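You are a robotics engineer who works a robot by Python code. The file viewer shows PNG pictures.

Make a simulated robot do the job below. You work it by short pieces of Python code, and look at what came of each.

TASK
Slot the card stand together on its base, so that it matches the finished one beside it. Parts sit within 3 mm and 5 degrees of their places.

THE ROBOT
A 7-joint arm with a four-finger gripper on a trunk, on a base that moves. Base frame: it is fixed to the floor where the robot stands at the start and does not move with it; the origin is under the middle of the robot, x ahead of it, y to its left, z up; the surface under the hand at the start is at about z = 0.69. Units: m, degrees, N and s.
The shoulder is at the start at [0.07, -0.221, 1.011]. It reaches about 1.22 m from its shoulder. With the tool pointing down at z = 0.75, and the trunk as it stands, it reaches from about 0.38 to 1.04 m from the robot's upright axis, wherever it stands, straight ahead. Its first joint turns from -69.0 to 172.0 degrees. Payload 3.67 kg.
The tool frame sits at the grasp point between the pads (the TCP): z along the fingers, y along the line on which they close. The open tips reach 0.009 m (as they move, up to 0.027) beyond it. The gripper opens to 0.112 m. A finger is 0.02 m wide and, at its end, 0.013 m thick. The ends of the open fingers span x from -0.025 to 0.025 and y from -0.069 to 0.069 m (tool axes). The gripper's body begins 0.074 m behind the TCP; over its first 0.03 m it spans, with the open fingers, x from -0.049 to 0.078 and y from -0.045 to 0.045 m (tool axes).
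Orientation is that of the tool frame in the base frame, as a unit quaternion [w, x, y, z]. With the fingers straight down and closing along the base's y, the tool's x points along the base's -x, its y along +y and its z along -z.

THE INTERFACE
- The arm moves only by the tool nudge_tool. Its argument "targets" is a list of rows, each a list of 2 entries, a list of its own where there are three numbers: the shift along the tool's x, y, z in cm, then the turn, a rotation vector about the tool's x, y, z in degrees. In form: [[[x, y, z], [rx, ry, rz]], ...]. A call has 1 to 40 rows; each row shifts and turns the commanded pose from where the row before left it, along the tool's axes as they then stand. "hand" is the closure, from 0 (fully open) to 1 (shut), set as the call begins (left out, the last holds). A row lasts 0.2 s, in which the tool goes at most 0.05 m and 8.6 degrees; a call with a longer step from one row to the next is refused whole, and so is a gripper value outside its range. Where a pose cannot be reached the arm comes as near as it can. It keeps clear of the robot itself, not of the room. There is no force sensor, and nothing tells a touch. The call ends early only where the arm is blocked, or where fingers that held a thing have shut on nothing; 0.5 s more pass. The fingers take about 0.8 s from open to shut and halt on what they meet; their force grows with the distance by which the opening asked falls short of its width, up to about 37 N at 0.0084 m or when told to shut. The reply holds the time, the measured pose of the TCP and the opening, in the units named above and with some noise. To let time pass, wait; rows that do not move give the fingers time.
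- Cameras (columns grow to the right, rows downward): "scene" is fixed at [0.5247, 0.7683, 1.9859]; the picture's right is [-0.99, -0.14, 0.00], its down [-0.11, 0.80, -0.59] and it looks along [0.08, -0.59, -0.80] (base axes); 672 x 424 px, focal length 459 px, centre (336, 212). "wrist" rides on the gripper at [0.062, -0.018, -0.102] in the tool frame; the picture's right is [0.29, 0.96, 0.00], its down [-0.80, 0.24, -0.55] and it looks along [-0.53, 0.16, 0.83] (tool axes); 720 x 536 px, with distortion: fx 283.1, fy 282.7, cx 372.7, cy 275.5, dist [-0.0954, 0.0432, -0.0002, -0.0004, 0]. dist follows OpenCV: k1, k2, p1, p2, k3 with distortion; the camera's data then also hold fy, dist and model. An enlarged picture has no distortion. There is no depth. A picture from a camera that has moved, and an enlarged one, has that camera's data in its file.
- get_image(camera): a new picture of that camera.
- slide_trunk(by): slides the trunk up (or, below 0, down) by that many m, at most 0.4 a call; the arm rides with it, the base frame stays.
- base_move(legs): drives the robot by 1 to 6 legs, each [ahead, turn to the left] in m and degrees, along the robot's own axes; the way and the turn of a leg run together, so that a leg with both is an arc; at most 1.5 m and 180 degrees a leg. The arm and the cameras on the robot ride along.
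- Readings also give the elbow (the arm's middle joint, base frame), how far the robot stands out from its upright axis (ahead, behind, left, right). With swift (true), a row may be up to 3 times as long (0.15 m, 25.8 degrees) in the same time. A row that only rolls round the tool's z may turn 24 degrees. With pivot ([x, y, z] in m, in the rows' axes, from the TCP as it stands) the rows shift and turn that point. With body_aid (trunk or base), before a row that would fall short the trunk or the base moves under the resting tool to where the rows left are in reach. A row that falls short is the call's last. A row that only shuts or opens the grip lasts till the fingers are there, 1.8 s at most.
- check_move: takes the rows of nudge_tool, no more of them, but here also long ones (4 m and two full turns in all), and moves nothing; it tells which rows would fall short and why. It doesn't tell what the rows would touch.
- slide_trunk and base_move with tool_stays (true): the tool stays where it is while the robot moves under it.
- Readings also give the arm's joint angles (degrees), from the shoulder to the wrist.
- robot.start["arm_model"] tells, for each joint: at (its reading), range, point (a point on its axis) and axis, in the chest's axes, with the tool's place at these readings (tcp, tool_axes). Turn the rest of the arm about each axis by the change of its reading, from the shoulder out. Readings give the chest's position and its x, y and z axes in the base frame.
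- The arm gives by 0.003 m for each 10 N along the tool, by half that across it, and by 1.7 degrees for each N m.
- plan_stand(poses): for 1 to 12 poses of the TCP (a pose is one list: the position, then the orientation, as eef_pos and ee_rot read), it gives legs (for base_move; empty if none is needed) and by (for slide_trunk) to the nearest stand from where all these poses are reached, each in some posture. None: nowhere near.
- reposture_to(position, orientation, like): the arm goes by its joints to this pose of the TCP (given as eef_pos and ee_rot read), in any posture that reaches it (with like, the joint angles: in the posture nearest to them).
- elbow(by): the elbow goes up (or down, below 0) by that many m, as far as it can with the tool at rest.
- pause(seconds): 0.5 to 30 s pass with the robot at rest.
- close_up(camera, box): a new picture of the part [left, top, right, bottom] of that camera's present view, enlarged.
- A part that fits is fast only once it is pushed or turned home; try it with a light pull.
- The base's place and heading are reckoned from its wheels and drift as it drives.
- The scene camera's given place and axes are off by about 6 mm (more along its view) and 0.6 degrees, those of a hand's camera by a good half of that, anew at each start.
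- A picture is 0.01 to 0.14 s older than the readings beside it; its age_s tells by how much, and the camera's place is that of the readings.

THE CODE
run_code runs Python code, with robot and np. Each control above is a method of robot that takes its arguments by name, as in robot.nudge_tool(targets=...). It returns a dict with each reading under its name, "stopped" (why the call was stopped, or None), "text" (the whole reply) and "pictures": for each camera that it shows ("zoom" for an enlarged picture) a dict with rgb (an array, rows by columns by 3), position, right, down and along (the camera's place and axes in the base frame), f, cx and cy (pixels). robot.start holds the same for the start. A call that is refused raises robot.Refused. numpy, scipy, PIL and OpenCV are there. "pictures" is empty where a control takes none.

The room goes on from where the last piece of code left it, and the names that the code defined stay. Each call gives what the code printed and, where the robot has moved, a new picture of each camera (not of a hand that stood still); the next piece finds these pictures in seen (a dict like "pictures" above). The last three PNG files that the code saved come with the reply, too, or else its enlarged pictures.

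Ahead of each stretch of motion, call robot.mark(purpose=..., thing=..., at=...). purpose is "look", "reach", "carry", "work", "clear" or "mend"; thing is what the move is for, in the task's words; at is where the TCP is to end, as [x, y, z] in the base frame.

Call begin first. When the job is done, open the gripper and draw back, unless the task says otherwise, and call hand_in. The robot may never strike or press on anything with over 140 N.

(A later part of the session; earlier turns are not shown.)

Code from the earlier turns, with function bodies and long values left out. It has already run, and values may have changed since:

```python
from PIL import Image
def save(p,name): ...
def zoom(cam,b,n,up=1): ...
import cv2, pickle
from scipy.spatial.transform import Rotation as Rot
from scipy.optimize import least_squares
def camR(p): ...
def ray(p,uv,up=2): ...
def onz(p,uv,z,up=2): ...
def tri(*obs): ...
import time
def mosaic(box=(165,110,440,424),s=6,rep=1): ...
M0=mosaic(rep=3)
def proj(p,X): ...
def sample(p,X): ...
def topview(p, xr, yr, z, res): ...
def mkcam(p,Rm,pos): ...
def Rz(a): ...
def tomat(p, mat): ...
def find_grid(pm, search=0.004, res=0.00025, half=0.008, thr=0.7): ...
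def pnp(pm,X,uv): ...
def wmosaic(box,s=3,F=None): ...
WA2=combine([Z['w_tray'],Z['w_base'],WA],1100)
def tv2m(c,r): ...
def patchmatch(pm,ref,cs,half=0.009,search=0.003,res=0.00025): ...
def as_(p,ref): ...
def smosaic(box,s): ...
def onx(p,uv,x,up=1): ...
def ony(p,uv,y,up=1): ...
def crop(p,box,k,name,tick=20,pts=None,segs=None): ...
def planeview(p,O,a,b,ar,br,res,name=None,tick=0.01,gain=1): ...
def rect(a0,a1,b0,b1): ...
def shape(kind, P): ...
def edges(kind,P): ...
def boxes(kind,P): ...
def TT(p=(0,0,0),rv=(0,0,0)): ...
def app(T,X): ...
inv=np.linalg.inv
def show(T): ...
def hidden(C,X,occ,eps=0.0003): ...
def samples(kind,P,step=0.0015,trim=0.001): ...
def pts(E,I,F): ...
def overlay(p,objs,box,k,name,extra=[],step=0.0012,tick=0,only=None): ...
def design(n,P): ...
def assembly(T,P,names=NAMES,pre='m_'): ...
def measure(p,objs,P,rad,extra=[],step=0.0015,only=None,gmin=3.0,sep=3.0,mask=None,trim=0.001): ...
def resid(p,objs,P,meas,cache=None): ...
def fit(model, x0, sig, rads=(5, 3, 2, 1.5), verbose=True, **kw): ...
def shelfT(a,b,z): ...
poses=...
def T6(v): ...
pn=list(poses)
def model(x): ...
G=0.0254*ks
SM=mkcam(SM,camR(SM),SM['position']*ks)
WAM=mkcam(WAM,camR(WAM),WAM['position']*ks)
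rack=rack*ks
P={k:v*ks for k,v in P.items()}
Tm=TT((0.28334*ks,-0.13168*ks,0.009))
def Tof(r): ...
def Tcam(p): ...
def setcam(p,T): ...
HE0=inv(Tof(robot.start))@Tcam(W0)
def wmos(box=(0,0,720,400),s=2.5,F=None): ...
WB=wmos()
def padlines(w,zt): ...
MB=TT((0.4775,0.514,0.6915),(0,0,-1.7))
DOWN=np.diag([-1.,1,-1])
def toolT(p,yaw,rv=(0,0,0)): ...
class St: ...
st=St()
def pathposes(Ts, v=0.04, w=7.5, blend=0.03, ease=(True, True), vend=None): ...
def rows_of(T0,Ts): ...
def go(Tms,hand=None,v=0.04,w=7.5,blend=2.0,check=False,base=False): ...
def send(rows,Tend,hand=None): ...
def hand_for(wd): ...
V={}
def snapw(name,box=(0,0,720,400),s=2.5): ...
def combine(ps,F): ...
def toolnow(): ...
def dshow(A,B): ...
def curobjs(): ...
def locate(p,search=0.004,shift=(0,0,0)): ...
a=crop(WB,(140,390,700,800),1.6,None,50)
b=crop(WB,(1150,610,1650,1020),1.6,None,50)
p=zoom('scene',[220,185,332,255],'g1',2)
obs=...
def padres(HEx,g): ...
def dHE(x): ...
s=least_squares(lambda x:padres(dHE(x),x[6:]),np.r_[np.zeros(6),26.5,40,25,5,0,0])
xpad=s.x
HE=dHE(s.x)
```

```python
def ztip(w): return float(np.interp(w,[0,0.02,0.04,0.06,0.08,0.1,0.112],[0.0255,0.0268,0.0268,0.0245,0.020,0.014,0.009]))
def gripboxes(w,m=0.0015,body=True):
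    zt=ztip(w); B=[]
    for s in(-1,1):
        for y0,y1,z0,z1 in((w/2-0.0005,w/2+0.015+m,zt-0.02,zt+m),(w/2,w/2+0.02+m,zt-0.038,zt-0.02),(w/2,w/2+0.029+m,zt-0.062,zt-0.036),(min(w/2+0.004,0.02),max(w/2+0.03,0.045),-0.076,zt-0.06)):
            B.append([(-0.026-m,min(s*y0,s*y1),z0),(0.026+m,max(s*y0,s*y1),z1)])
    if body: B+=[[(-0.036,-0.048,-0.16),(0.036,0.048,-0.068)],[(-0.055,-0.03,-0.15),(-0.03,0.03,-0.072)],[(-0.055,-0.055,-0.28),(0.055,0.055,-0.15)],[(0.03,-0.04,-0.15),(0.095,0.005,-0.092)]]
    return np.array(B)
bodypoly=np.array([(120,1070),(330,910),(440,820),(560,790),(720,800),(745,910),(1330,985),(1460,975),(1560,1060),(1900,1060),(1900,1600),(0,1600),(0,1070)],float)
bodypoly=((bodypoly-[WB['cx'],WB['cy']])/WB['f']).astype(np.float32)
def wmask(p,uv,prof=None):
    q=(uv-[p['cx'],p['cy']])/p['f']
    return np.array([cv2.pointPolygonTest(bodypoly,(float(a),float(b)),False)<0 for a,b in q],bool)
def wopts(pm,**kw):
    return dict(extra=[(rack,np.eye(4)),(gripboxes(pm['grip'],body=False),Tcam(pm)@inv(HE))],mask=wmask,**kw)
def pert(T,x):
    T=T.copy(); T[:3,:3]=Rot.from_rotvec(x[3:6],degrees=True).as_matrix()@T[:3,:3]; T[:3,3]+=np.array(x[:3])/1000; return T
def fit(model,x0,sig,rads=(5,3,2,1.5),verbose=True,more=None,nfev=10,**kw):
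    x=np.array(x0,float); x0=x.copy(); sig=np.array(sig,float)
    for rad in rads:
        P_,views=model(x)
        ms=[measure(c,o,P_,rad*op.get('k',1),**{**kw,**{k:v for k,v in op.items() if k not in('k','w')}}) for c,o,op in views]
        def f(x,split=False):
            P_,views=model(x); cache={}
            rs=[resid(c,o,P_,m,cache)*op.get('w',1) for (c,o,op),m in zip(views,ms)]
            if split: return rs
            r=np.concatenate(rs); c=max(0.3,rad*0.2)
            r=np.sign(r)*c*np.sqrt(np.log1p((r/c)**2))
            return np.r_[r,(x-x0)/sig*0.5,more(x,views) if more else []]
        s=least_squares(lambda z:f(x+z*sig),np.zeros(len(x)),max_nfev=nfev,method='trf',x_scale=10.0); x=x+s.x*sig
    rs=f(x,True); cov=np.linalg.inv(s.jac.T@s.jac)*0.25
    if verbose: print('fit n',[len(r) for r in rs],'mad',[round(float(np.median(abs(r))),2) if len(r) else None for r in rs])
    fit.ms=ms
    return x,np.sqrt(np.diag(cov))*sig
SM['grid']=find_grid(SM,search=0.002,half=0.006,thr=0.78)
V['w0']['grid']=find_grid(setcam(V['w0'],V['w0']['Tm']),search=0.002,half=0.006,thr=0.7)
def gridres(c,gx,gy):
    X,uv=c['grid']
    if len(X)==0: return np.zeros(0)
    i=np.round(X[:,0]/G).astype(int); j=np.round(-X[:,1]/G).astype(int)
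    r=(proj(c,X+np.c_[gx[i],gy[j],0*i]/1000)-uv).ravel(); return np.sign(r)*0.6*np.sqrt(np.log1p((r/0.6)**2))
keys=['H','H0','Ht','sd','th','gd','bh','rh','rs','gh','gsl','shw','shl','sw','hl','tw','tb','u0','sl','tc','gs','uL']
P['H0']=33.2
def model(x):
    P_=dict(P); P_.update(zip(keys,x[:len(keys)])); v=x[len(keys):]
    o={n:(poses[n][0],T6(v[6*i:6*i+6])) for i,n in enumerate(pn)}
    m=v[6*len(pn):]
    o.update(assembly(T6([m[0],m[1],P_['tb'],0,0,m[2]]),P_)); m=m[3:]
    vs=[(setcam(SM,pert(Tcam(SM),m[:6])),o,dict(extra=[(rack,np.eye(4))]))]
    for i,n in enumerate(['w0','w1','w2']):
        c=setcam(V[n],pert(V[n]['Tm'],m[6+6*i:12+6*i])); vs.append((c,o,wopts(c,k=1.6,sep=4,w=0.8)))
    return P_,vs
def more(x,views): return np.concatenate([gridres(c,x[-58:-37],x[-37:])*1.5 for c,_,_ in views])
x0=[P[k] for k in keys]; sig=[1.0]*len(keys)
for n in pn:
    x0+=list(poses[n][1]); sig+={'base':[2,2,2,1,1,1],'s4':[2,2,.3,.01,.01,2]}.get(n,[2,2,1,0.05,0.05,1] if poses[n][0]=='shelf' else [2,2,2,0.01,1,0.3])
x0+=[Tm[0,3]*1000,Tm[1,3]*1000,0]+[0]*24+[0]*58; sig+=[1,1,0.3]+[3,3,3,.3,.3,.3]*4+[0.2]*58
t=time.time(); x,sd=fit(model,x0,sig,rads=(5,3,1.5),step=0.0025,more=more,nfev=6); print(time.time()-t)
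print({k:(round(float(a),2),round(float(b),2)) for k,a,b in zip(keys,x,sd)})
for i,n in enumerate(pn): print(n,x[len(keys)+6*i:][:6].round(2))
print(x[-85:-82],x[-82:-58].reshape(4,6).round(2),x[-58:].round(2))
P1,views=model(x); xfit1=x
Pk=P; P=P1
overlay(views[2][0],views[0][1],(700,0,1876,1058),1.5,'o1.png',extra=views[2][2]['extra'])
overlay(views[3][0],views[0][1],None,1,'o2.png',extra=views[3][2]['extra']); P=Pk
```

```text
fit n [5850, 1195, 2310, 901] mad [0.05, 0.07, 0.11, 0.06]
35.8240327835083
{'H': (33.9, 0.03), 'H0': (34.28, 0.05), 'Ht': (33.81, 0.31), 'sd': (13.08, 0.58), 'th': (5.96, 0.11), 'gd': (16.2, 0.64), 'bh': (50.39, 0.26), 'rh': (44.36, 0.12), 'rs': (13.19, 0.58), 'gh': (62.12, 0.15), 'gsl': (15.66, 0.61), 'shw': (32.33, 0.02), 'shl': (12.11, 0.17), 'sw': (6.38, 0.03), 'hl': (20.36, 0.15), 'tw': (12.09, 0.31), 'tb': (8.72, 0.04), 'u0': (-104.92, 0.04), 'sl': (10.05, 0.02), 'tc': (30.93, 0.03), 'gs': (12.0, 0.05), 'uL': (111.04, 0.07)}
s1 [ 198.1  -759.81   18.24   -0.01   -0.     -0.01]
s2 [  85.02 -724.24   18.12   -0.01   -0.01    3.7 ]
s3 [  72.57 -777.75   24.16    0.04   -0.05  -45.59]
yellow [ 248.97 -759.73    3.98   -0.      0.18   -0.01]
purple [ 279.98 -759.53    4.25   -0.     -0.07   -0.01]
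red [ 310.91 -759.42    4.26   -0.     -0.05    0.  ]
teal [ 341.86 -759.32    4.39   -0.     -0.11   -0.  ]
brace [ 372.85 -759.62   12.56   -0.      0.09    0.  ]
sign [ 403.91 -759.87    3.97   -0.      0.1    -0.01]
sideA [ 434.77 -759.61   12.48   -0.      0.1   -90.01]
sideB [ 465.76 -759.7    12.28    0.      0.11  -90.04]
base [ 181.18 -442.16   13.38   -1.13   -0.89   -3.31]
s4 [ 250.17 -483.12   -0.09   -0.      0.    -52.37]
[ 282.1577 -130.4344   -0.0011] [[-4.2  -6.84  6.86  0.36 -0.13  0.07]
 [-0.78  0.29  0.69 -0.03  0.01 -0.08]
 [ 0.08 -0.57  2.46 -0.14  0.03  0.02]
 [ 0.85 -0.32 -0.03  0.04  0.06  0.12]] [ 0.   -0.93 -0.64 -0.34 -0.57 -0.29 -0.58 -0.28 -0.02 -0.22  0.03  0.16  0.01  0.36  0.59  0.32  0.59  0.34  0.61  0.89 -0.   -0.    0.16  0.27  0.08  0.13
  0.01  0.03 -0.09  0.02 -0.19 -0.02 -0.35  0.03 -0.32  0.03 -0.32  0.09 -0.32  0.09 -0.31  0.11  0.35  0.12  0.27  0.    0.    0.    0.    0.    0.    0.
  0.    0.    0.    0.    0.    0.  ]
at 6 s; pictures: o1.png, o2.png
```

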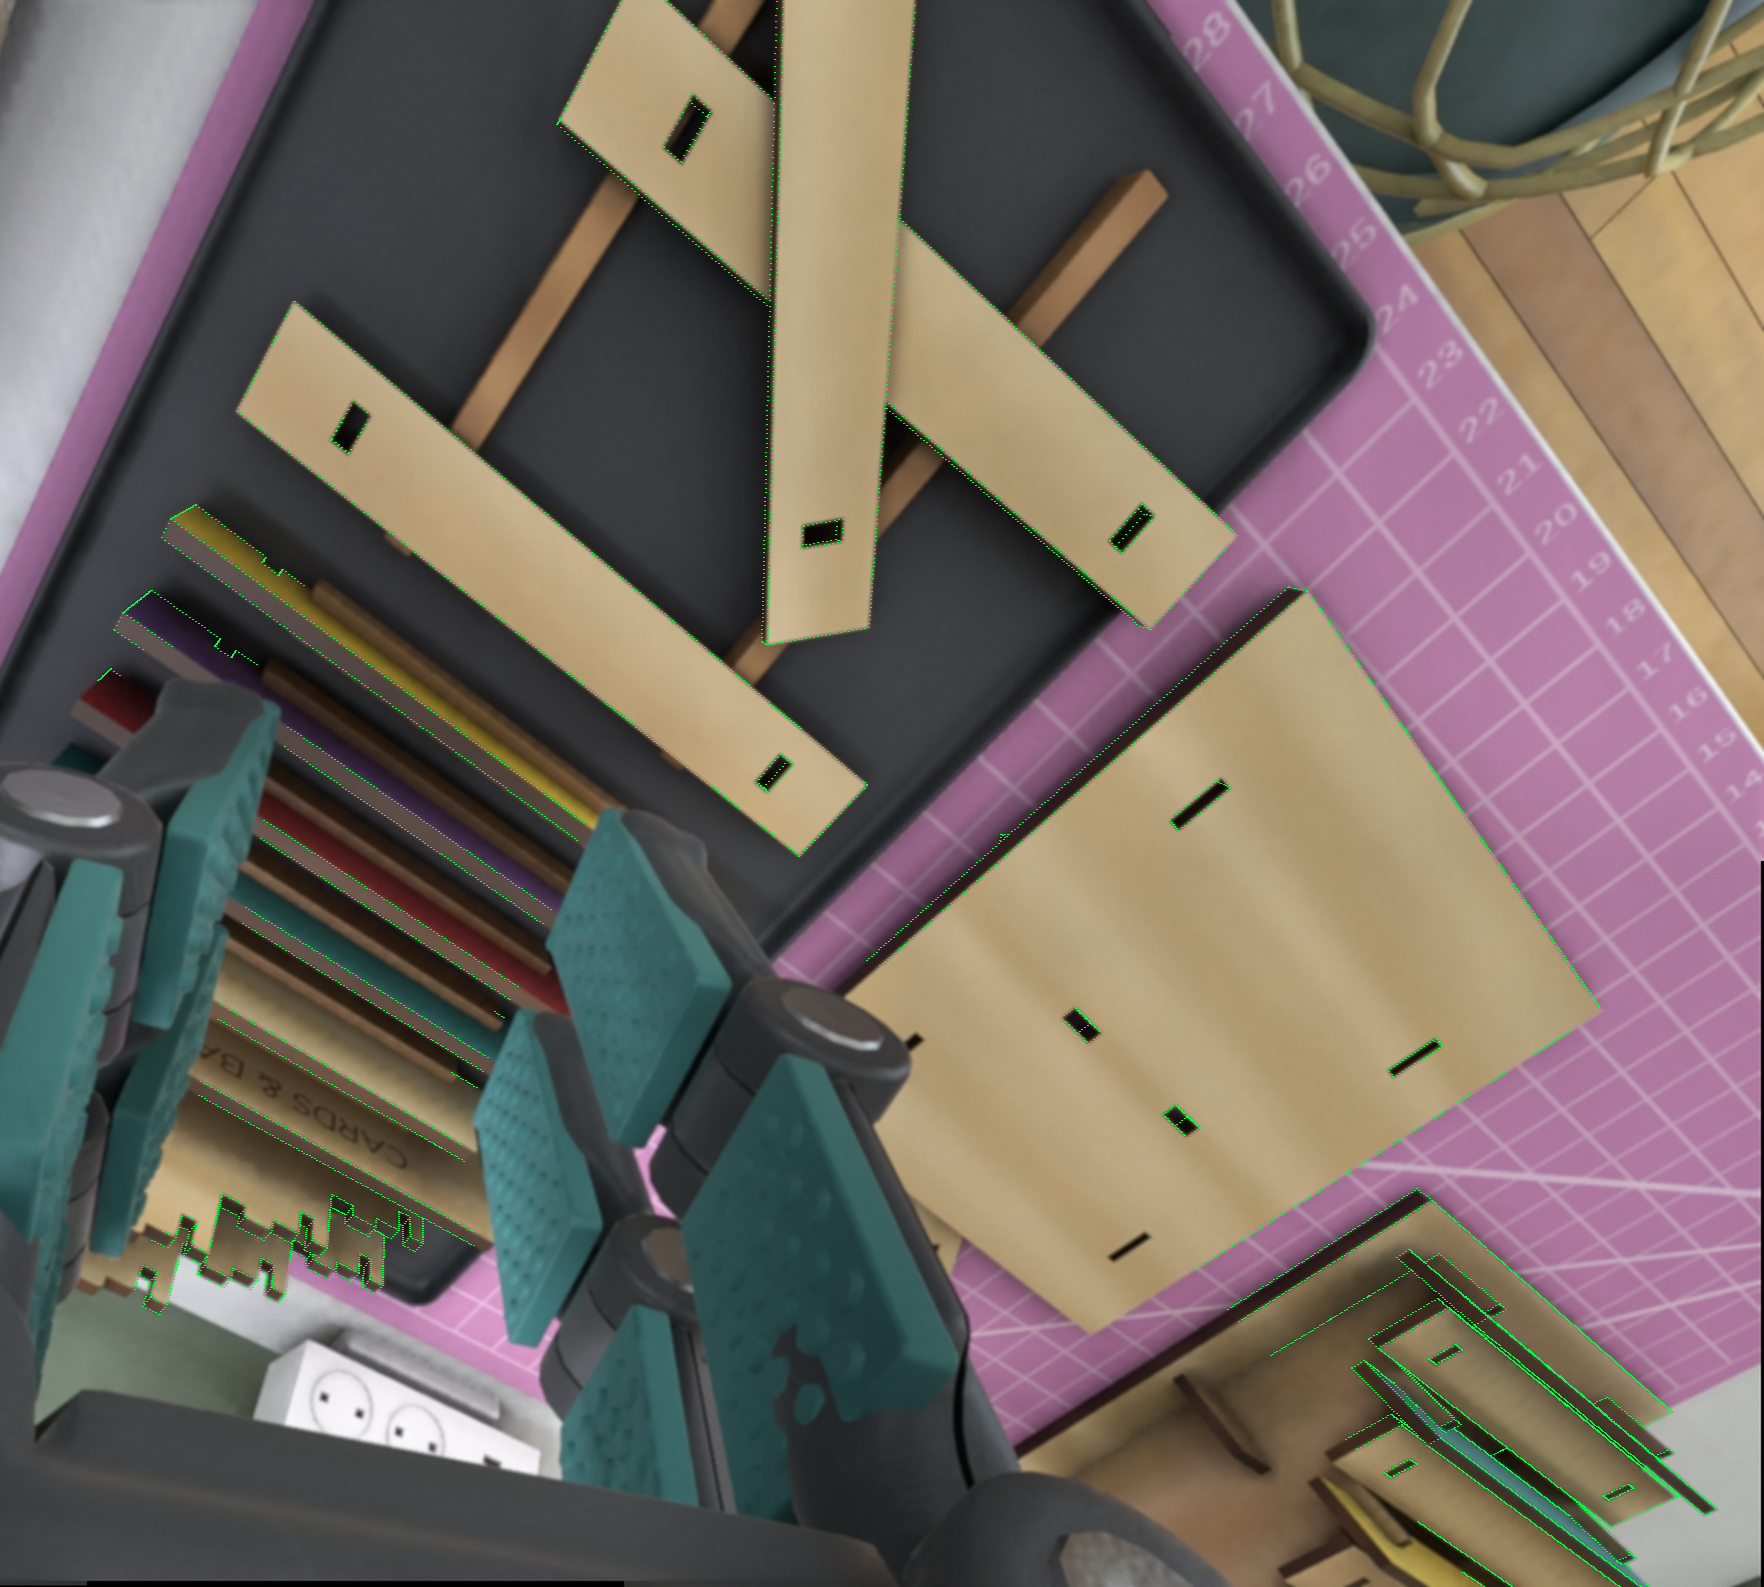

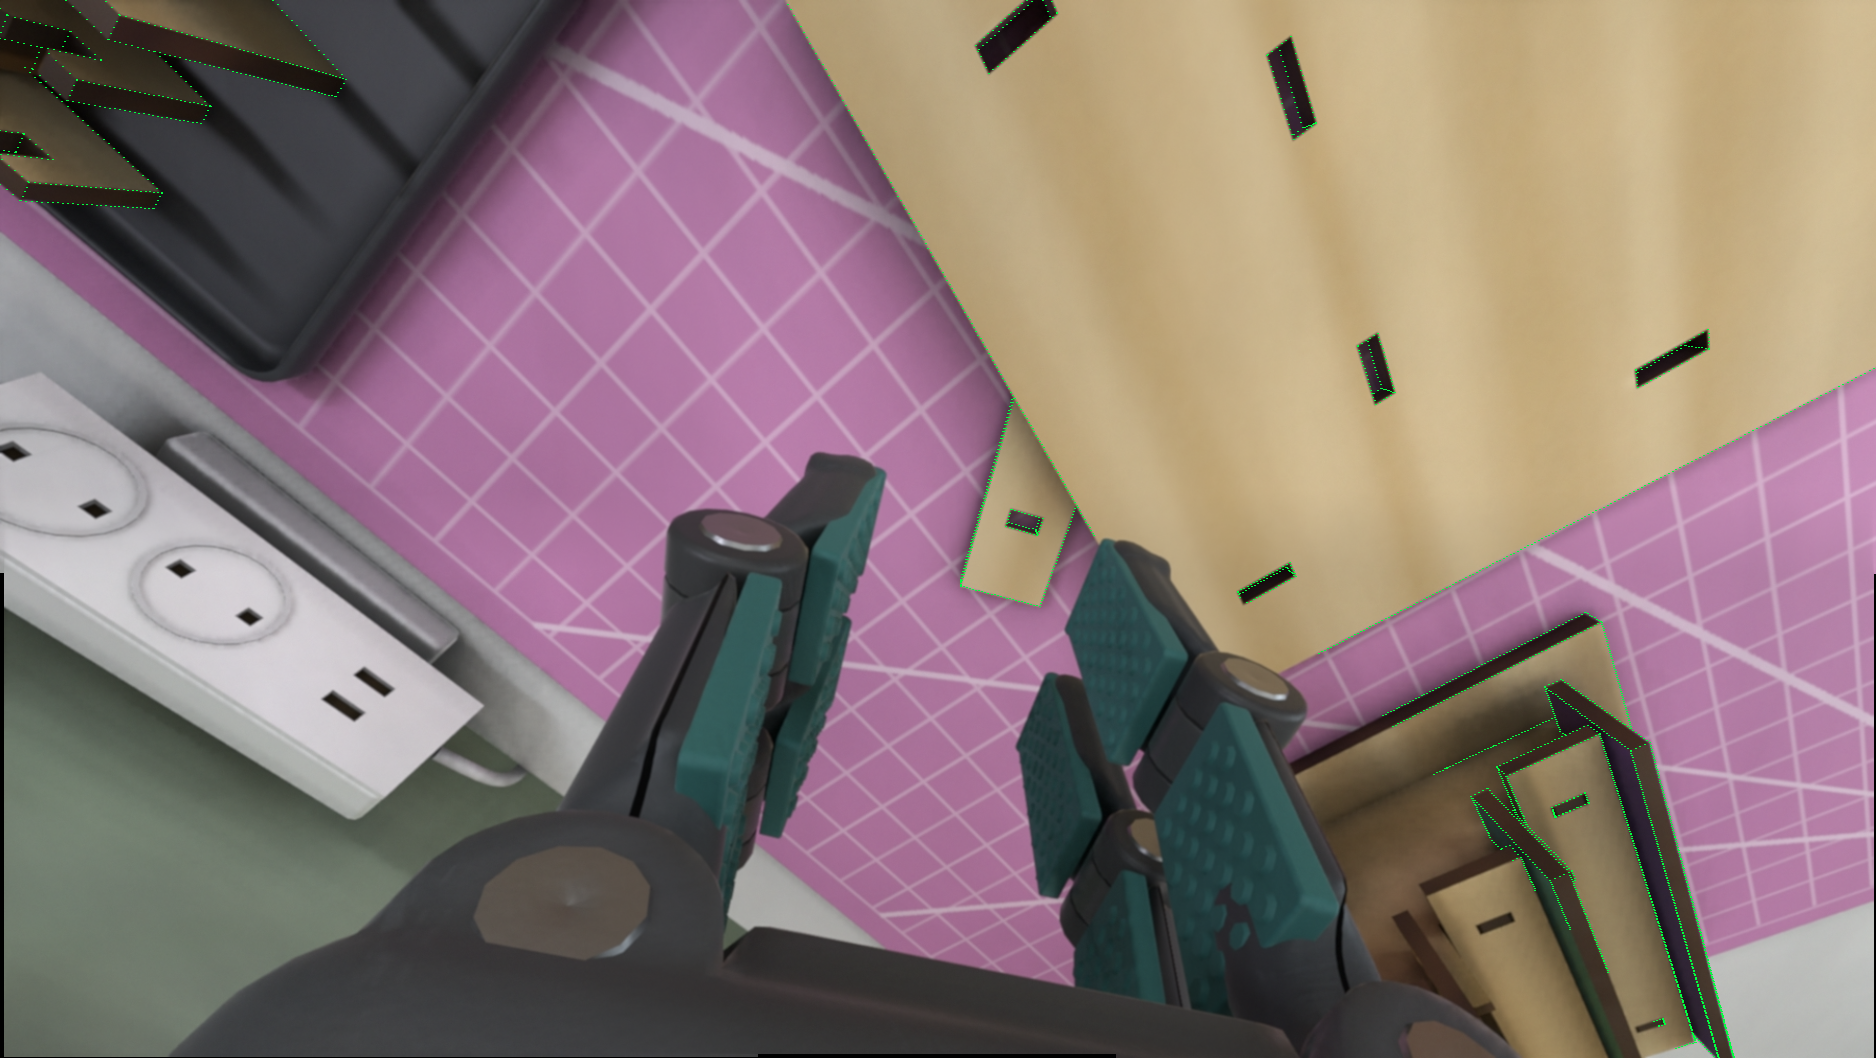

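```python
P.update(H=34,H0=34,Ht=34,sd=13,th=6,gd=16,bh=50,rh=44,rs=13,gh=62,gsl=16,shw=32.2,shl=12.4,sw=6.5,hl=20.5,tw=12,tb=9,u0=-105,sl=10,tc=31,gs=12,uL=111,tl=20,td=8.5)
x1=xfit1.copy(); x1[:len(keys)]=[P[k] for k in keys]; sig1=np.array(sig,float); sig1[:len(keys)]=1e-3
x1[-58:-37]=np.where(x1[-58:-37]!=0,x1[-58:-37],0)
x,sd=fit(model,x1,sig1,rads=(2,1.5),step=0.002,more=more,nfev=8)
for i,n in enumerate(pn): poses[n]=(poses[n][0],x[len(keys)+6*i:][:6].copy()); print(n,poses[n][1].round(2))
print(x[-85:-82],x[-82:-58].reshape(4,6).round(2),x[-58:].round(2))
_,views=model(x); GX,GY=x[-58:-37].copy(),x[-37:].copy(); Tm=T6([x[-85],x[-84],9,0,0,x[-83]])
SM=views[0][0]
for i,n in enumerate(['w0','w1','w2']): V[n]['Tm']=Tcam(views[i+1][0])
for n in('w0','w1','w2'): print(show(V[n]['tool']@HE@inv(V[n]['Tm'])))
print('scene',show(Tcam(M0)@inv(Tcam(SM))))
def calib(names,verbose=True):
    global HE,MB
    def f(x):
        H=dHE(x[:6]); M=TT(x[12:15]/1000,(x[16],x[17],x[15])); r=[padres(H,x[6:12])/2.5,x[16:18]/0.03]
        for n in names:
            A=M@V[n]['Tm']@inv(H); B=V[n]['tool']
            r+=[(A[:3,3]-B[:3,3])/0.0005,Rot.from_matrix(A[:3,:3]@B[:3,:3].T).as_rotvec(degrees=True)/0.08]
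        return np.concatenate(r)
    s=least_squares(f,np.r_[xpad,486,519,692,-2,0,0]); x=s.x; HE=dHE(x); MB=TT(x[12:15]/1000,(x[16],x[17],x[15]))
    print(x.round(2))
    if verbose:
        for n in names: print(n,dshow(MB@V[n]['Tm']@inv(HE),V[n]['tool']))
calib(['w0','w1','w2'])
print(show(V['w2']['Tm']@inv(HE)), show(inv(MB)@st.cmd))
```

```text
fit n [7709, 1560, 3085, 1159] mad [0.06, 0.11, 0.14, 0.09]
s1 [ 198.13 -759.89   18.26    0.     -0.01   -0.01]
s2 [  84.94 -724.33   18.13    0.01   -0.01    3.7 ]
s3 [  72.5  -777.82   24.14    0.07   -0.05  -45.6 ]
yellow [ 248.93 -759.82    4.27   -0.      0.25   -0.  ]
purple [ 279.97 -759.67    4.47   -0.      0.01   -0.01]
red [ 310.91 -759.51    4.68   -0.     -0.03    0.  ]
teal [ 341.89 -759.52    4.68   -0.     -0.08   -0.  ]
brace [ 372.77 -759.49   13.07   -0.      0.18    0.01]
sign [ 403.95 -759.91    4.14   -0.      0.1    -0.  ]
sideA [ 434.86 -759.79   12.61   -0.      0.06  -90.01]
sideB [ 465.88 -759.9    12.33    0.      0.08  -90.04]
base [ 181.18 -442.21   13.43   -1.12   -0.87   -3.31]
s4 [ 250.19 -483.21    0.01   -0.      0.    -52.32]
[ 282.1921 -130.3777   -0.001 ] [[-4.89 -7.17  7.61  0.38 -0.15  0.07]
 [-0.85  0.05  0.73 -0.02  0.02 -0.09]
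 [ 0.08 -0.67  2.57 -0.14  0.03  0.02]
 [ 0.91 -0.36  0.09  0.03  0.06  0.12]] [ 0.   -1.04 -0.75 -0.44 -0.66 -0.36 -0.67 -0.35 -0.05 -0.26  0.03  0.25  0.02  0.41  0.66  0.39  0.68  0.43  0.72  1.02 -0.   -0.    0.25  0.37  0.15  0.2
  0.06  0.08 -0.07  0.05 -0.18 -0.   -0.33  0.04 -0.34  0.02 -0.36  0.06 -0.39  0.06 -0.39  0.06  0.3   0.05  0.2   0.    0.    0.    0.    0.    0.    0.
  0.    0.    0.    0.    0.    0.  ]
p(mm)=[487.5  519.35 690.33] rpy=[-0.16 -0.03 -1.97]
p(mm)=[488.14 519.84 691.46] rpy=[-0.09 -0.02 -2.  ]
p(mm)=[486.08 520.89 692.09] rpy=[ 0.06 -0.05 -1.96]
scene p(mm)=[484.77 506.75 689.53] rpy=[-0.34  0.24 -1.5 ]
[ -1.77   2.5   -1.55   0.11   0.02  -0.14  26.84  45.14  25.     5.32   0.71   2.28 485.67 519.98 692.51  -1.88  -0.03   0.02]
w0 p(mm)=[ 0.27 -0.02 -0.64] rpy=[ 0.07 -0.01  0.01]
w1 p(mm)=[-0.67  0.25 -0.03] rpy=[ 0.02 -0.04  0.03]
w2 p(mm)=[ 0.4  -0.23  0.67] rpy=[-0.1  -0.01 -0.01]
p(mm)=[ 328.06 -456.83  159.19] rpy=[ 179.89   -0.03 -143.92] p(mm)=[ 328.43 -455.24  158.87] rpy=[ 179.99    0.03 -143.82]
at 6 s; pictures: none, as the robot has not moved
```

```python
from scipy.optimize import linprog, minimize
def rectpts(c,yaw,a,b):
    R=Rz(yaw)[:2,:2]; return (np.array([(-a,-b),(a,-b),(a,b),(-a,b)])@R.T+c)
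def simpull(path,mus,mum,b0=(181.2,-442.2,-3.31),n=70):
    # path: rows (x,y of outer end, heading of axis, tilt); inner end on the mat
    path=np.array(path,float); tt=np.linspace(0,len(path)-1,n+1); Q=np.array([np.interp(tt,np.arange(len(path)),path[:,k]) for k in range(4)]).T
    b=np.array(b0,float); hmax=0
    def geom(q):
        u=np.array([np.cos(np.radians(q[2])),np.sin(np.radians(q[2]))]); l=240*np.cos(np.radians(q[3])); return u,l,q[:2]-u*l
    for q,q2 in zip(Q,Q[1:]):
        u,l,inn=geom(q); u2,l2,inn2=geom(q2)
        S=rectpts(inn+u*l/2,q[2],l/2,16); B=rectpts(b[:2],b[2],120,130)
        ar,Pn=cv2.intersectConvexConvex(S.astype(np.float32),B.astype(np.float32))
        if ar<=0: continue
        Pn=Pn.reshape(-1,2).astype(float); sl=np.tan(np.radians(q[3])); hs=6+(Pn-inn)@u*sl
        C=np.vstack([B,Pn]); h=np.r_[np.zeros(4),hs]; A=np.c_[np.ones(len(C)),C-b[:2]]
        lp=linprog([1,0,0],A_ub=-A,b_ub=-h,bounds=[(None,None)]*3); N=-lp.ineqlin.marginals; hmax=max(hmax,(A@lp.x).max())
        nn=np.array([-u[1],u[0]]); n2=np.array([-u2[1],u2[0]])
        vs=np.vstack([np.zeros((4,2)),inn2+np.outer((Pn-inn)@u*l2/l,u2)+np.outer((Pn-inn)@nn,n2)-Pn])
        mu=np.r_[[mum]*4,[mus]*len(Pn)]; Fs=np.vstack([np.zeros((4,2)),-np.outer(N[4:],u*sl)]); rr=C-b[:2]
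        def cost(v):
            vv=v[:2]+v[2]/100*np.c_[-rr[:,1],rr[:,0]]
            return (mu*N*np.sqrt(((vv-vs)**2).sum(1)+1e-4)).sum()-(Fs*vv).sum()
        v=minimize(cost,np.zeros(3)).x; b+=[v[0],v[1],np.degrees(v[2]/100)]
    return (b-b0).round(0),round(hmax),round(ar)
s0=(345,-410,37.7)
paths={'flat_u':[(*s0,0),(495,-294,37.7,0)],
'tilt_u':[(*s0,0),(*s0,6),(410,-360,37.7,12),(475,-310,37.7,25)],
'tilt_x_rot':[(*s0,0),(*s0,7),(400,-395,40,9),(440,-370,55,10),(430,-345,80,6)],
'tilt_rot':[(*s0,0),(*s0,7),(380,-375,60,9),(410,-345,90,9)],
'x_first':[(*s0,0),(*s0,7),(400,-405,22,12),(450,-390,24,20),(460,-350,50,20),(430,-345,85,6)],
'steep':[(*s0,0),(345,-410,37.7,9),(400,-390,35,16),(440,-360,42,22),(440,-345,70,15)]}
for k,pth in paths.items():
    print(k,[simpull(pth,a,b) for a,b in((.4,.8),(.5,.6),(.4,.4),(1,1))])
```

```text
flat_u [(array([62., 99., 38.]), 9, 4047), (array([88., 95., 37.]), 9, 4594), (array([149., 115.,   1.]), 9, 5872), (array([149., 115.,   1.]), 9, 5872)]
tilt_u [(array([0., 0., 0.]), 31, 158), (array([1., 1., 0.]), 31, 165), (array([2., 2., 1.]), 31, 210), (array([29., 30., 13.]), 37, 1356)]
tilt_x_rot [(array([0., 0., 0.]), 30, 0), (array([1., 1., 0.]), 30, 0), (array([ 1., -1., -0.]), 30, 0), (array([ 67., -24.,   8.]), 30, 51)]
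tilt_rot [(array([2., 1., 1.]), 30, 0), (array([3., 2., 1.]), 30, 0), (array([ 82., -21.,  10.]), 30, 106), (array([ 85., -13.,  10.]), 30, 234)]
x_first [(array([-0., -2., -1.]), 36, 0), (array([ 14., -18.,  -7.]), 36, 0), (array([ 20., -26., -10.]), 36, 0), (array([ 25., -18.,  -6.]), 38, 0)]
steep [(array([-2., -9., -3.]), 42, 0), (array([ 11., -17.,  -6.]), 42, 0), (array([ 12., -21.,  -7.]), 42, 0), (array([ 18., -14.,  -5.]), 42, 0)]
at 6 s; pictures: none, as the robot has not moved
```

```python
u4=np.array([0.7914,0.6112,0]); n4=np.array([-0.6112,0.7914,0]); e4=np.array([0.25019,-0.48321,0])+0.12*u4
g4=e4+0.002*u4
def where(): 
    T=inv(MB)@toolnow(); return T
def tshow(T):
    R=T[:3,:3]@DOWN; return 'p=%s rpy=%s'%((T[:3,3]*1000).round(2),np.round(Rot.from_matrix(R).as_euler('zxy',degrees=True)[[1,2,0]],2))
def settle():
    a=toolnow()
    for i in range(12):
        time.sleep(0.35); b=toolnow()
        if np.abs(a-b).max()<1e-9: break
        a=b
    print('now',tshow(inv(MB)@b),'| -cmd',dshow(b,st.cmd)); return inv(MB)@b
r=go([toolT(g4+[0,0,0.085],37.68),toolT(g4+[0,0,0.05],37.68)],hand=hand_for(0.038),v=[0.03,0.015]); settle()
def locate(p,search=0.003,objs=None,shift=(0,0,0)):
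    pm=setcam(p,TT(shift)@inv(MB)@p['tool']@HE)
    for it in range(2):
        X,uv=find_grid(pm,search=search if it==0 else 0.0015,half=0.005,thr=0.75)
        if len(X)<8: break
        i=np.round(X[:,0]/G).astype(int); j=np.round(-X[:,1]/G).astype(int)
        pm,e=pnp(pm,X+np.c_[GX[i],GY[j],0*i]/1000,uv)
    print('grid',len(X),np.median(abs(e),0).round(2) if len(X)>=8 else '')
    p['grid']=(X,uv); p['Tm']=Tcam(pm); pm['grid']=(X,uv); return pm
p=snapw('w3'); pm=locate(p); print(tshow(p['Tm']@inv(HE)),g4)
overlay(pm,curobjs(),None,1,'o1.png',extra=wopts(pm)['extra'])
```

```text
rows 8 t 7.6 stopped None grip 0.038 | meas-cmd(base) p(mm)=[-1.8   0.32 -1.  ] rpy=[-0.05 -0.16  0.1 ] q [125.8, -15.0, 18.8, 79.7, -9.6, -45.5, -6.3] elbow [0.494, -0.0748, 1.2744]
now p=[ 346.22 -408.85   49.19] rpy=[-0.01 -0.05 37.85] | -cmd p(mm)=[-0.52 -0.19 -0.81] rpy=[-0.01 -0.05  0.17]
grid 35 [0.07 0.03]
p=[ 346.18 -409.38   49.41] rpy=[ 0.01  0.01 37.84] [ 0.3467 -0.4086  0.    ]
at 8 s; pictures: scene, wrist, o1.png
```

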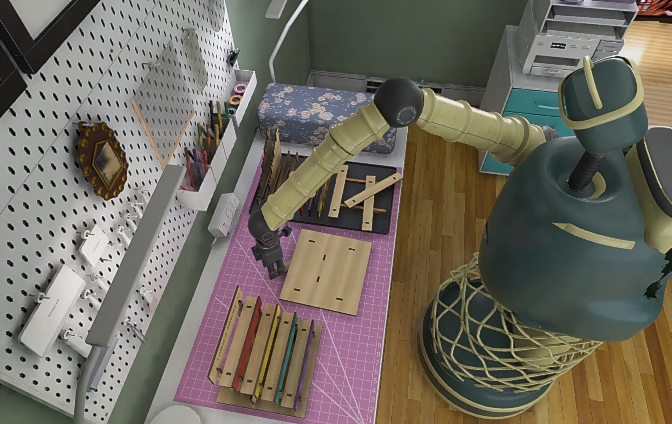

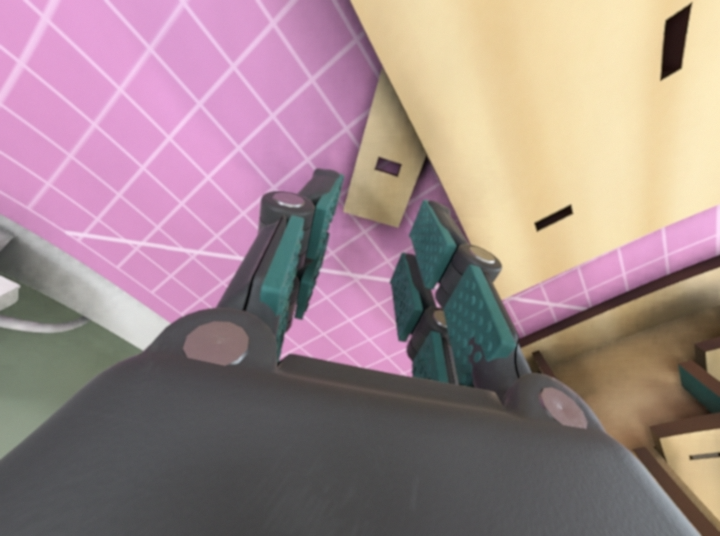

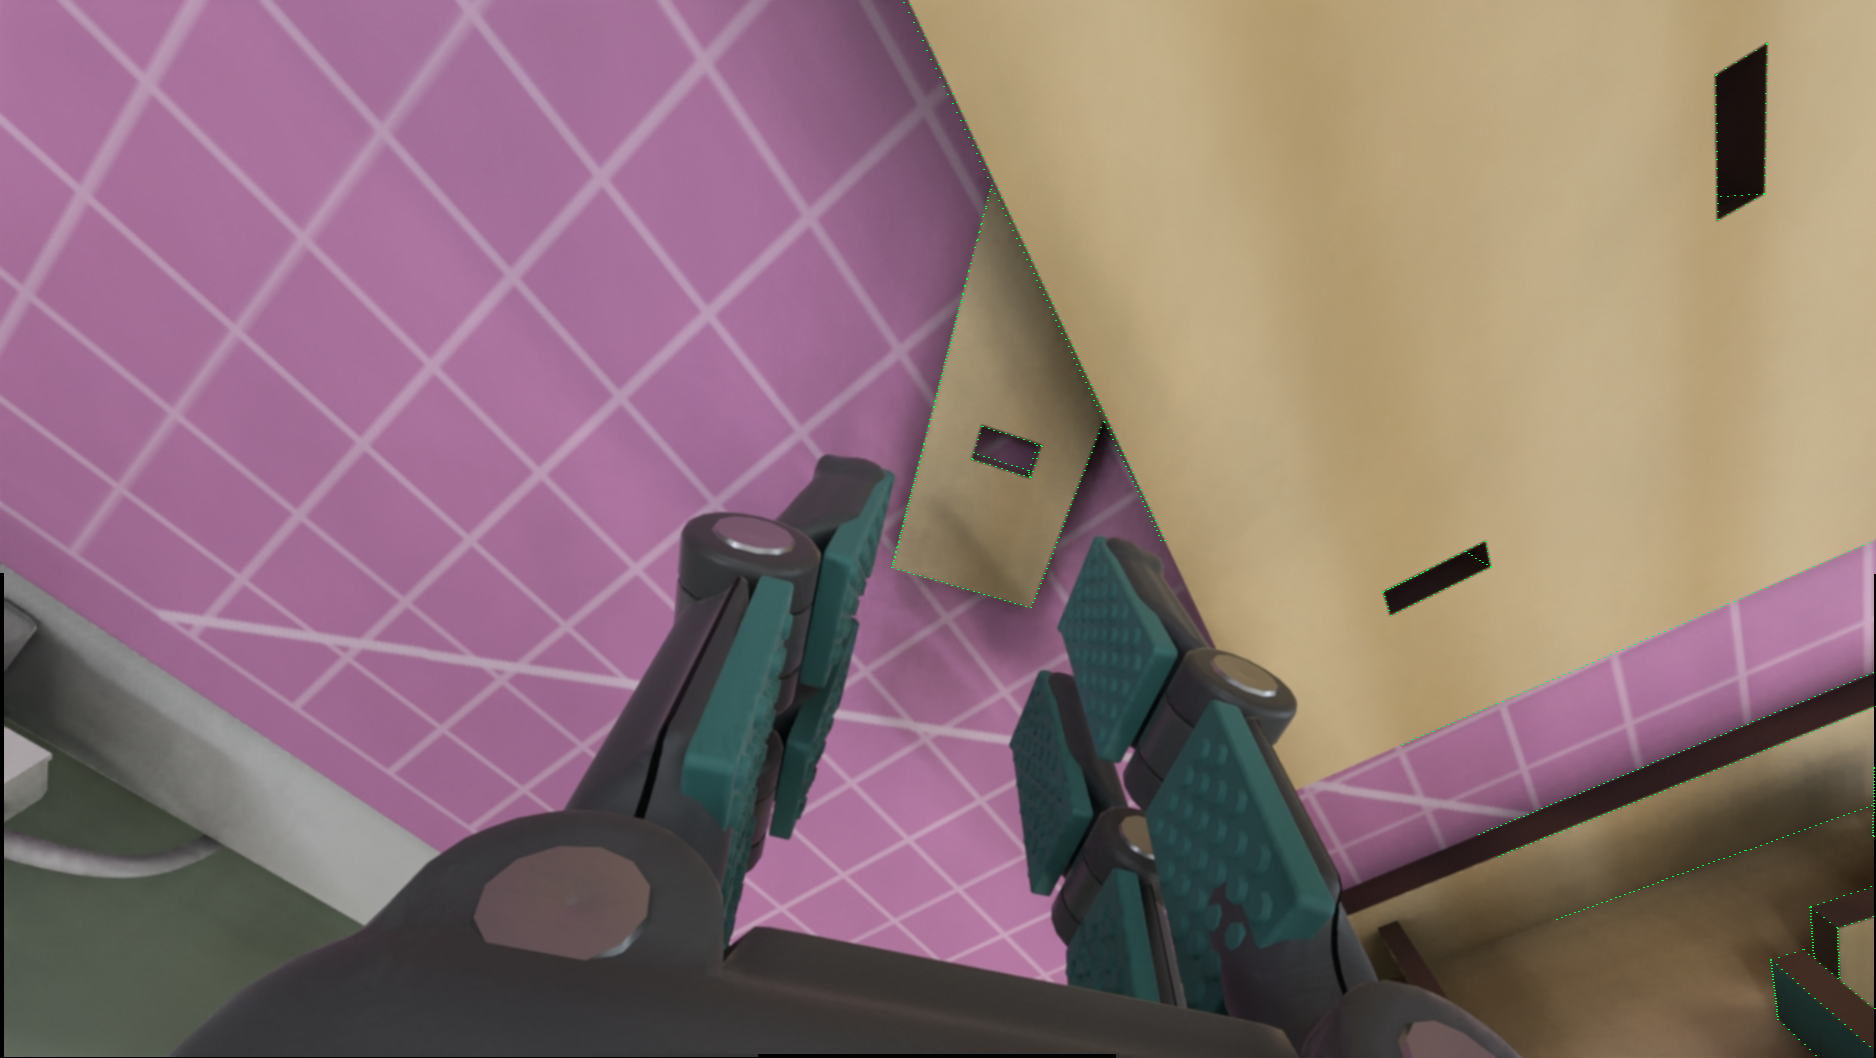

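```python
def grip(wd,n=1):
    return send([[[0,0,0],[0,0,0]]]*n,st.cmd,hand=1.0 if wd is None else hand_for(wd))
r=go([toolT(g4+[0.0004,0.0004,0.0283],37.6)],v=0.008); settle()
p=snapw('w4'); pm=locate(p); Tn=p['Tm']@inv(HE); print(tshow(Tn),g4)
if abs(Tn[2,3]-0.0278)<0.001:
    grip(0.022); settle()
    p=snapw('w5'); pm=locate(p); print(tshow(p['Tm']@inv(HE)))
overlay(pm,curobjs(),(600,100,1400,950),1.5,'o1.png',extra=wopts(pm)['extra'])
zoom('scene',[220,225,332,295],'g1',2);
```

```text
rows 5 t 9.1 stopped None grip 0.038 | meas-cmd(base) p(mm)=[-2.01  0.44  1.2 ] rpy=[ 0.06 -0.13  0.17] q [123.6, -13.7, 20.6, 79.4, -14.1, -44.5, -3.2] elbow [0.5039, -0.087, 1.2595]
now p=[ 344.88 -407.68   27.33] rpy=[ 0.06 -0.02 37.81] | -cmd p(mm)=[-2.25  0.64 -0.97] rpy=[ 0.06 -0.03  0.21]
grid 28 [0.07 0.06]
p=[ 346.15 -407.61   28.33] rpy=[ 0.05 -0.04 37.83] [ 0.3467 -0.4086  0.    ]
rows 1 t 9.8 stopped None grip 0.0318 | meas-cmd(base) p(mm)=[-1.71  2.04  1.2 ] rpy=[ 0.06 -0.13  0.17] q [123.7, -13.7, 20.6, 79.4, -14.1, -44.5, -3.3] elbow [0.5039, -0.087, 1.2595]
now p=[ 345.99 -406.6    28.31] rpy=[ 0.08 -0.12 37.84] | -cmd p(mm)=[-1.1   1.68  0.01] rpy=[ 0.07 -0.12  0.24]
grid 28 [0.08 0.04]
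p=[ 345.65 -407.73   28.62] rpy=[ 0.07 -0.06 37.82]
g1 {'f': 2755.4, 'cx': 696.0, 'cy': -76.0, 'rgb': (424, 672, 3)}
at 10 s; pictures: scene, wrist, o1.png, g1.png
```

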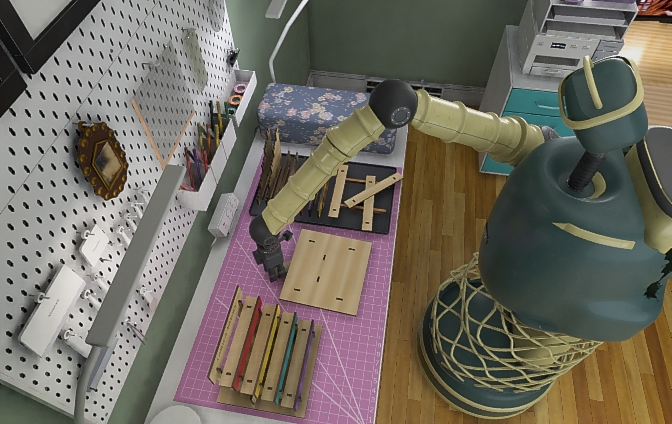

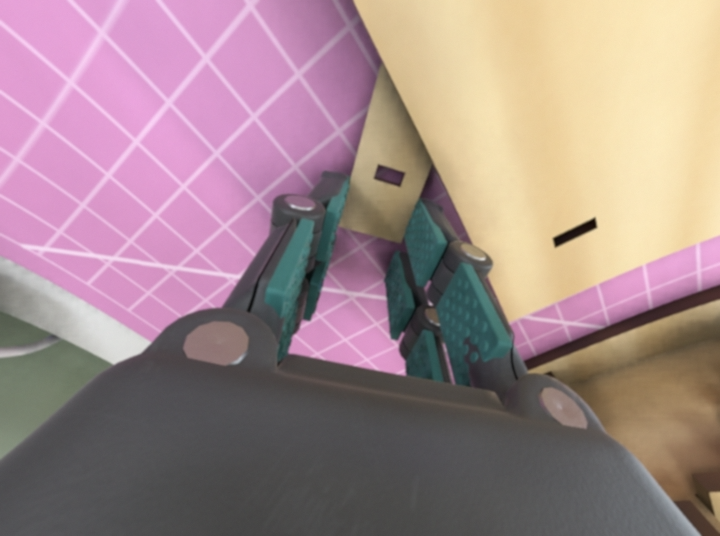

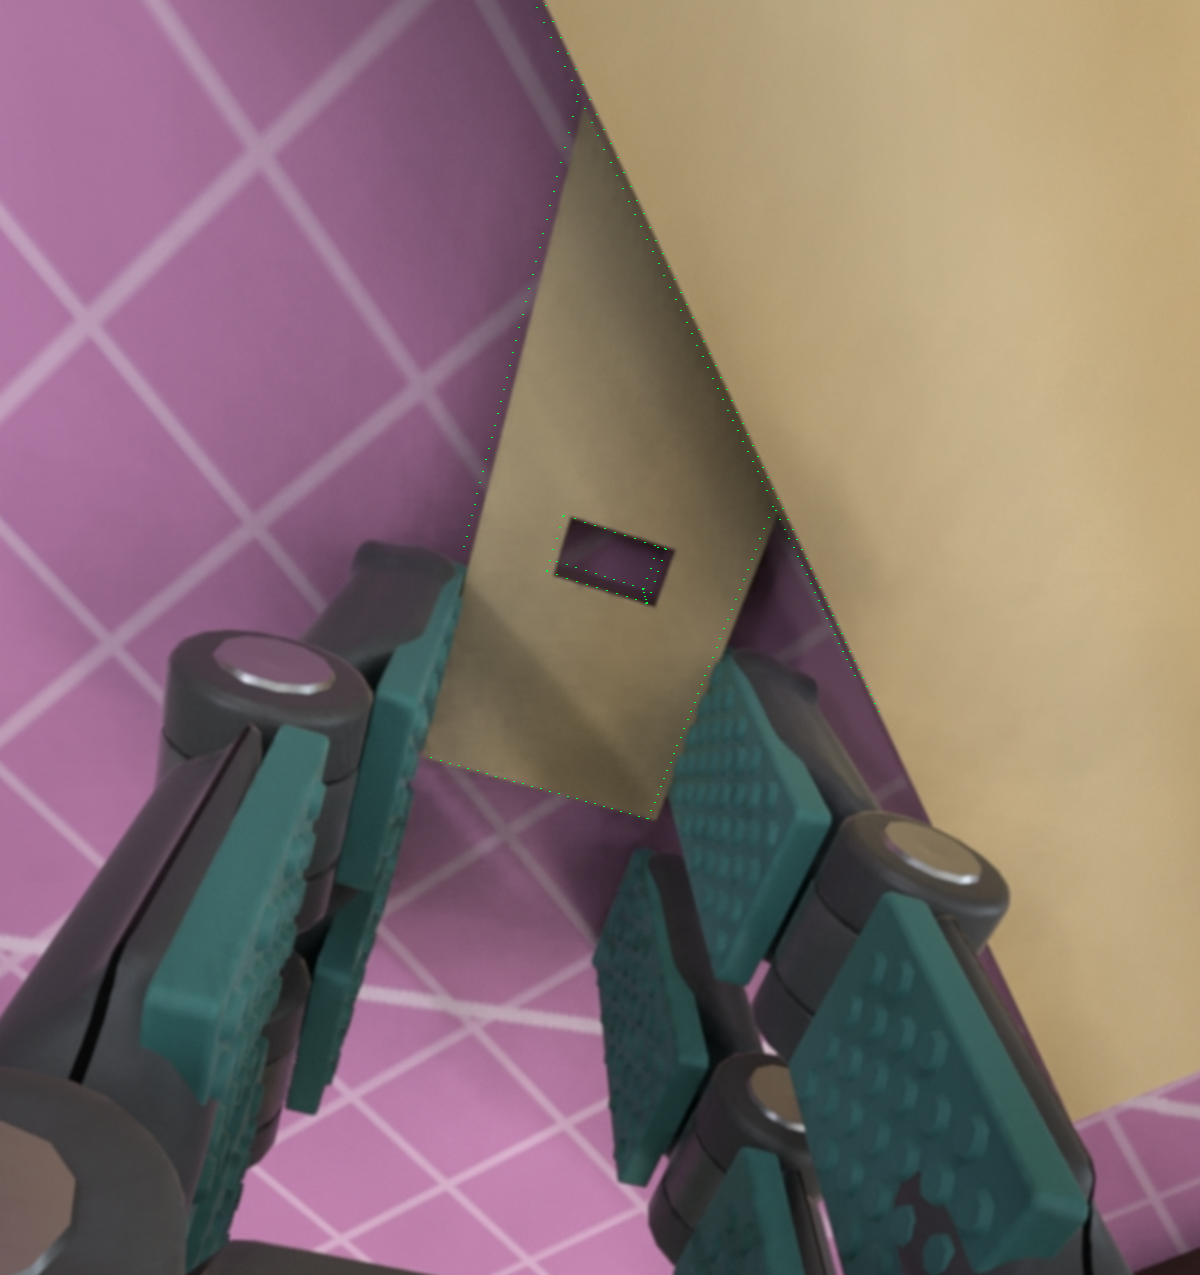

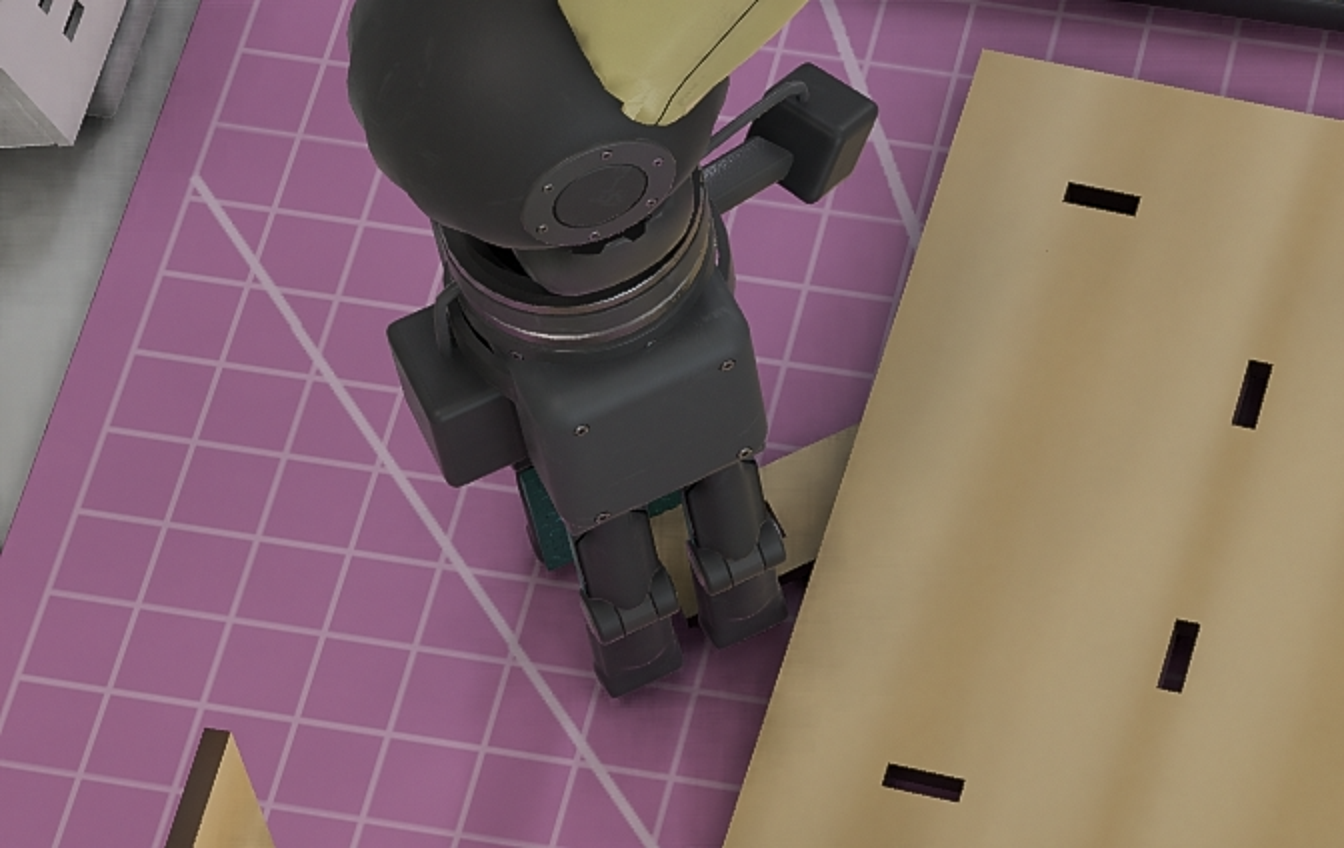

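```python
def shelfpose(x,y,hd,tl,dz=0):
    T=TT(rv=(0,0,hd-90))@TT(rv=(tl,0,0)); a=app(T,[0,0.12,0]); b=app(T,[0,-0.12,0])
    T[:3,3]=[x/1000-a[0],y/1000-a[1],-b[2]+dz]; return T
Ts4=shelfpose(345.2,-409.9,37.68,0); Gs4=inv(Ts4)@inv(MB)@st.cmd
wp=[shelfpose(*q)@Gs4 for q in[(346,-409.5,37.7,7),(400,-393,40,9.5)]]
robot.mark(purpose='work',thing='shelf under the base',at=[float(x) for x in app(MB,[0.43,-0.345,0.06])])
go(wp,v=[0.012,0.016],w=3); settle()
def snaps(box,rep=1):
    q=mosaic(box,rep=rep); return setcam(q,Tcam(SM))
p=snapw('w6'); pm=locate(p); Tn=p['Tm']@inv(HE); print(tshow(Tn))
o=curobjs(); o['s4']=('shelf',Tn@inv(Gs4))
overlay(pm,o,None,0.8,'o1.png',extra=wopts(pm)['extra'])
q=snaps((200,200,400,330)); overlay(q,o,None,1.2,'o2.png');
```

```text
rows 8 t 11.7 stopped None grip 0.0318 | meas-cmd(base) p(mm)=[-0.68  0.76 -0.72] rpy=[-0.17 -0.18  0.01] q [124.1, -11.3, 22.0, 76.2, -14.9, -39.7, -6.5] elbow [0.507, -0.1045, 1.2671]
now p=[ 397.58 -394.66   68.17] rpy=[ 5.99 -7.32 39.56] | -cmd p(mm)=[-0.7  -0.34  0.23] rpy=[-0.1  -0.01  0.02]
grid 27 [0.07 0.03]
p=[ 397.72 -395.71   67.53] rpy=[ 5.99 -7.39 39.43]
at 12 s; pictures: scene, wrist, o1.png, o2.png
```

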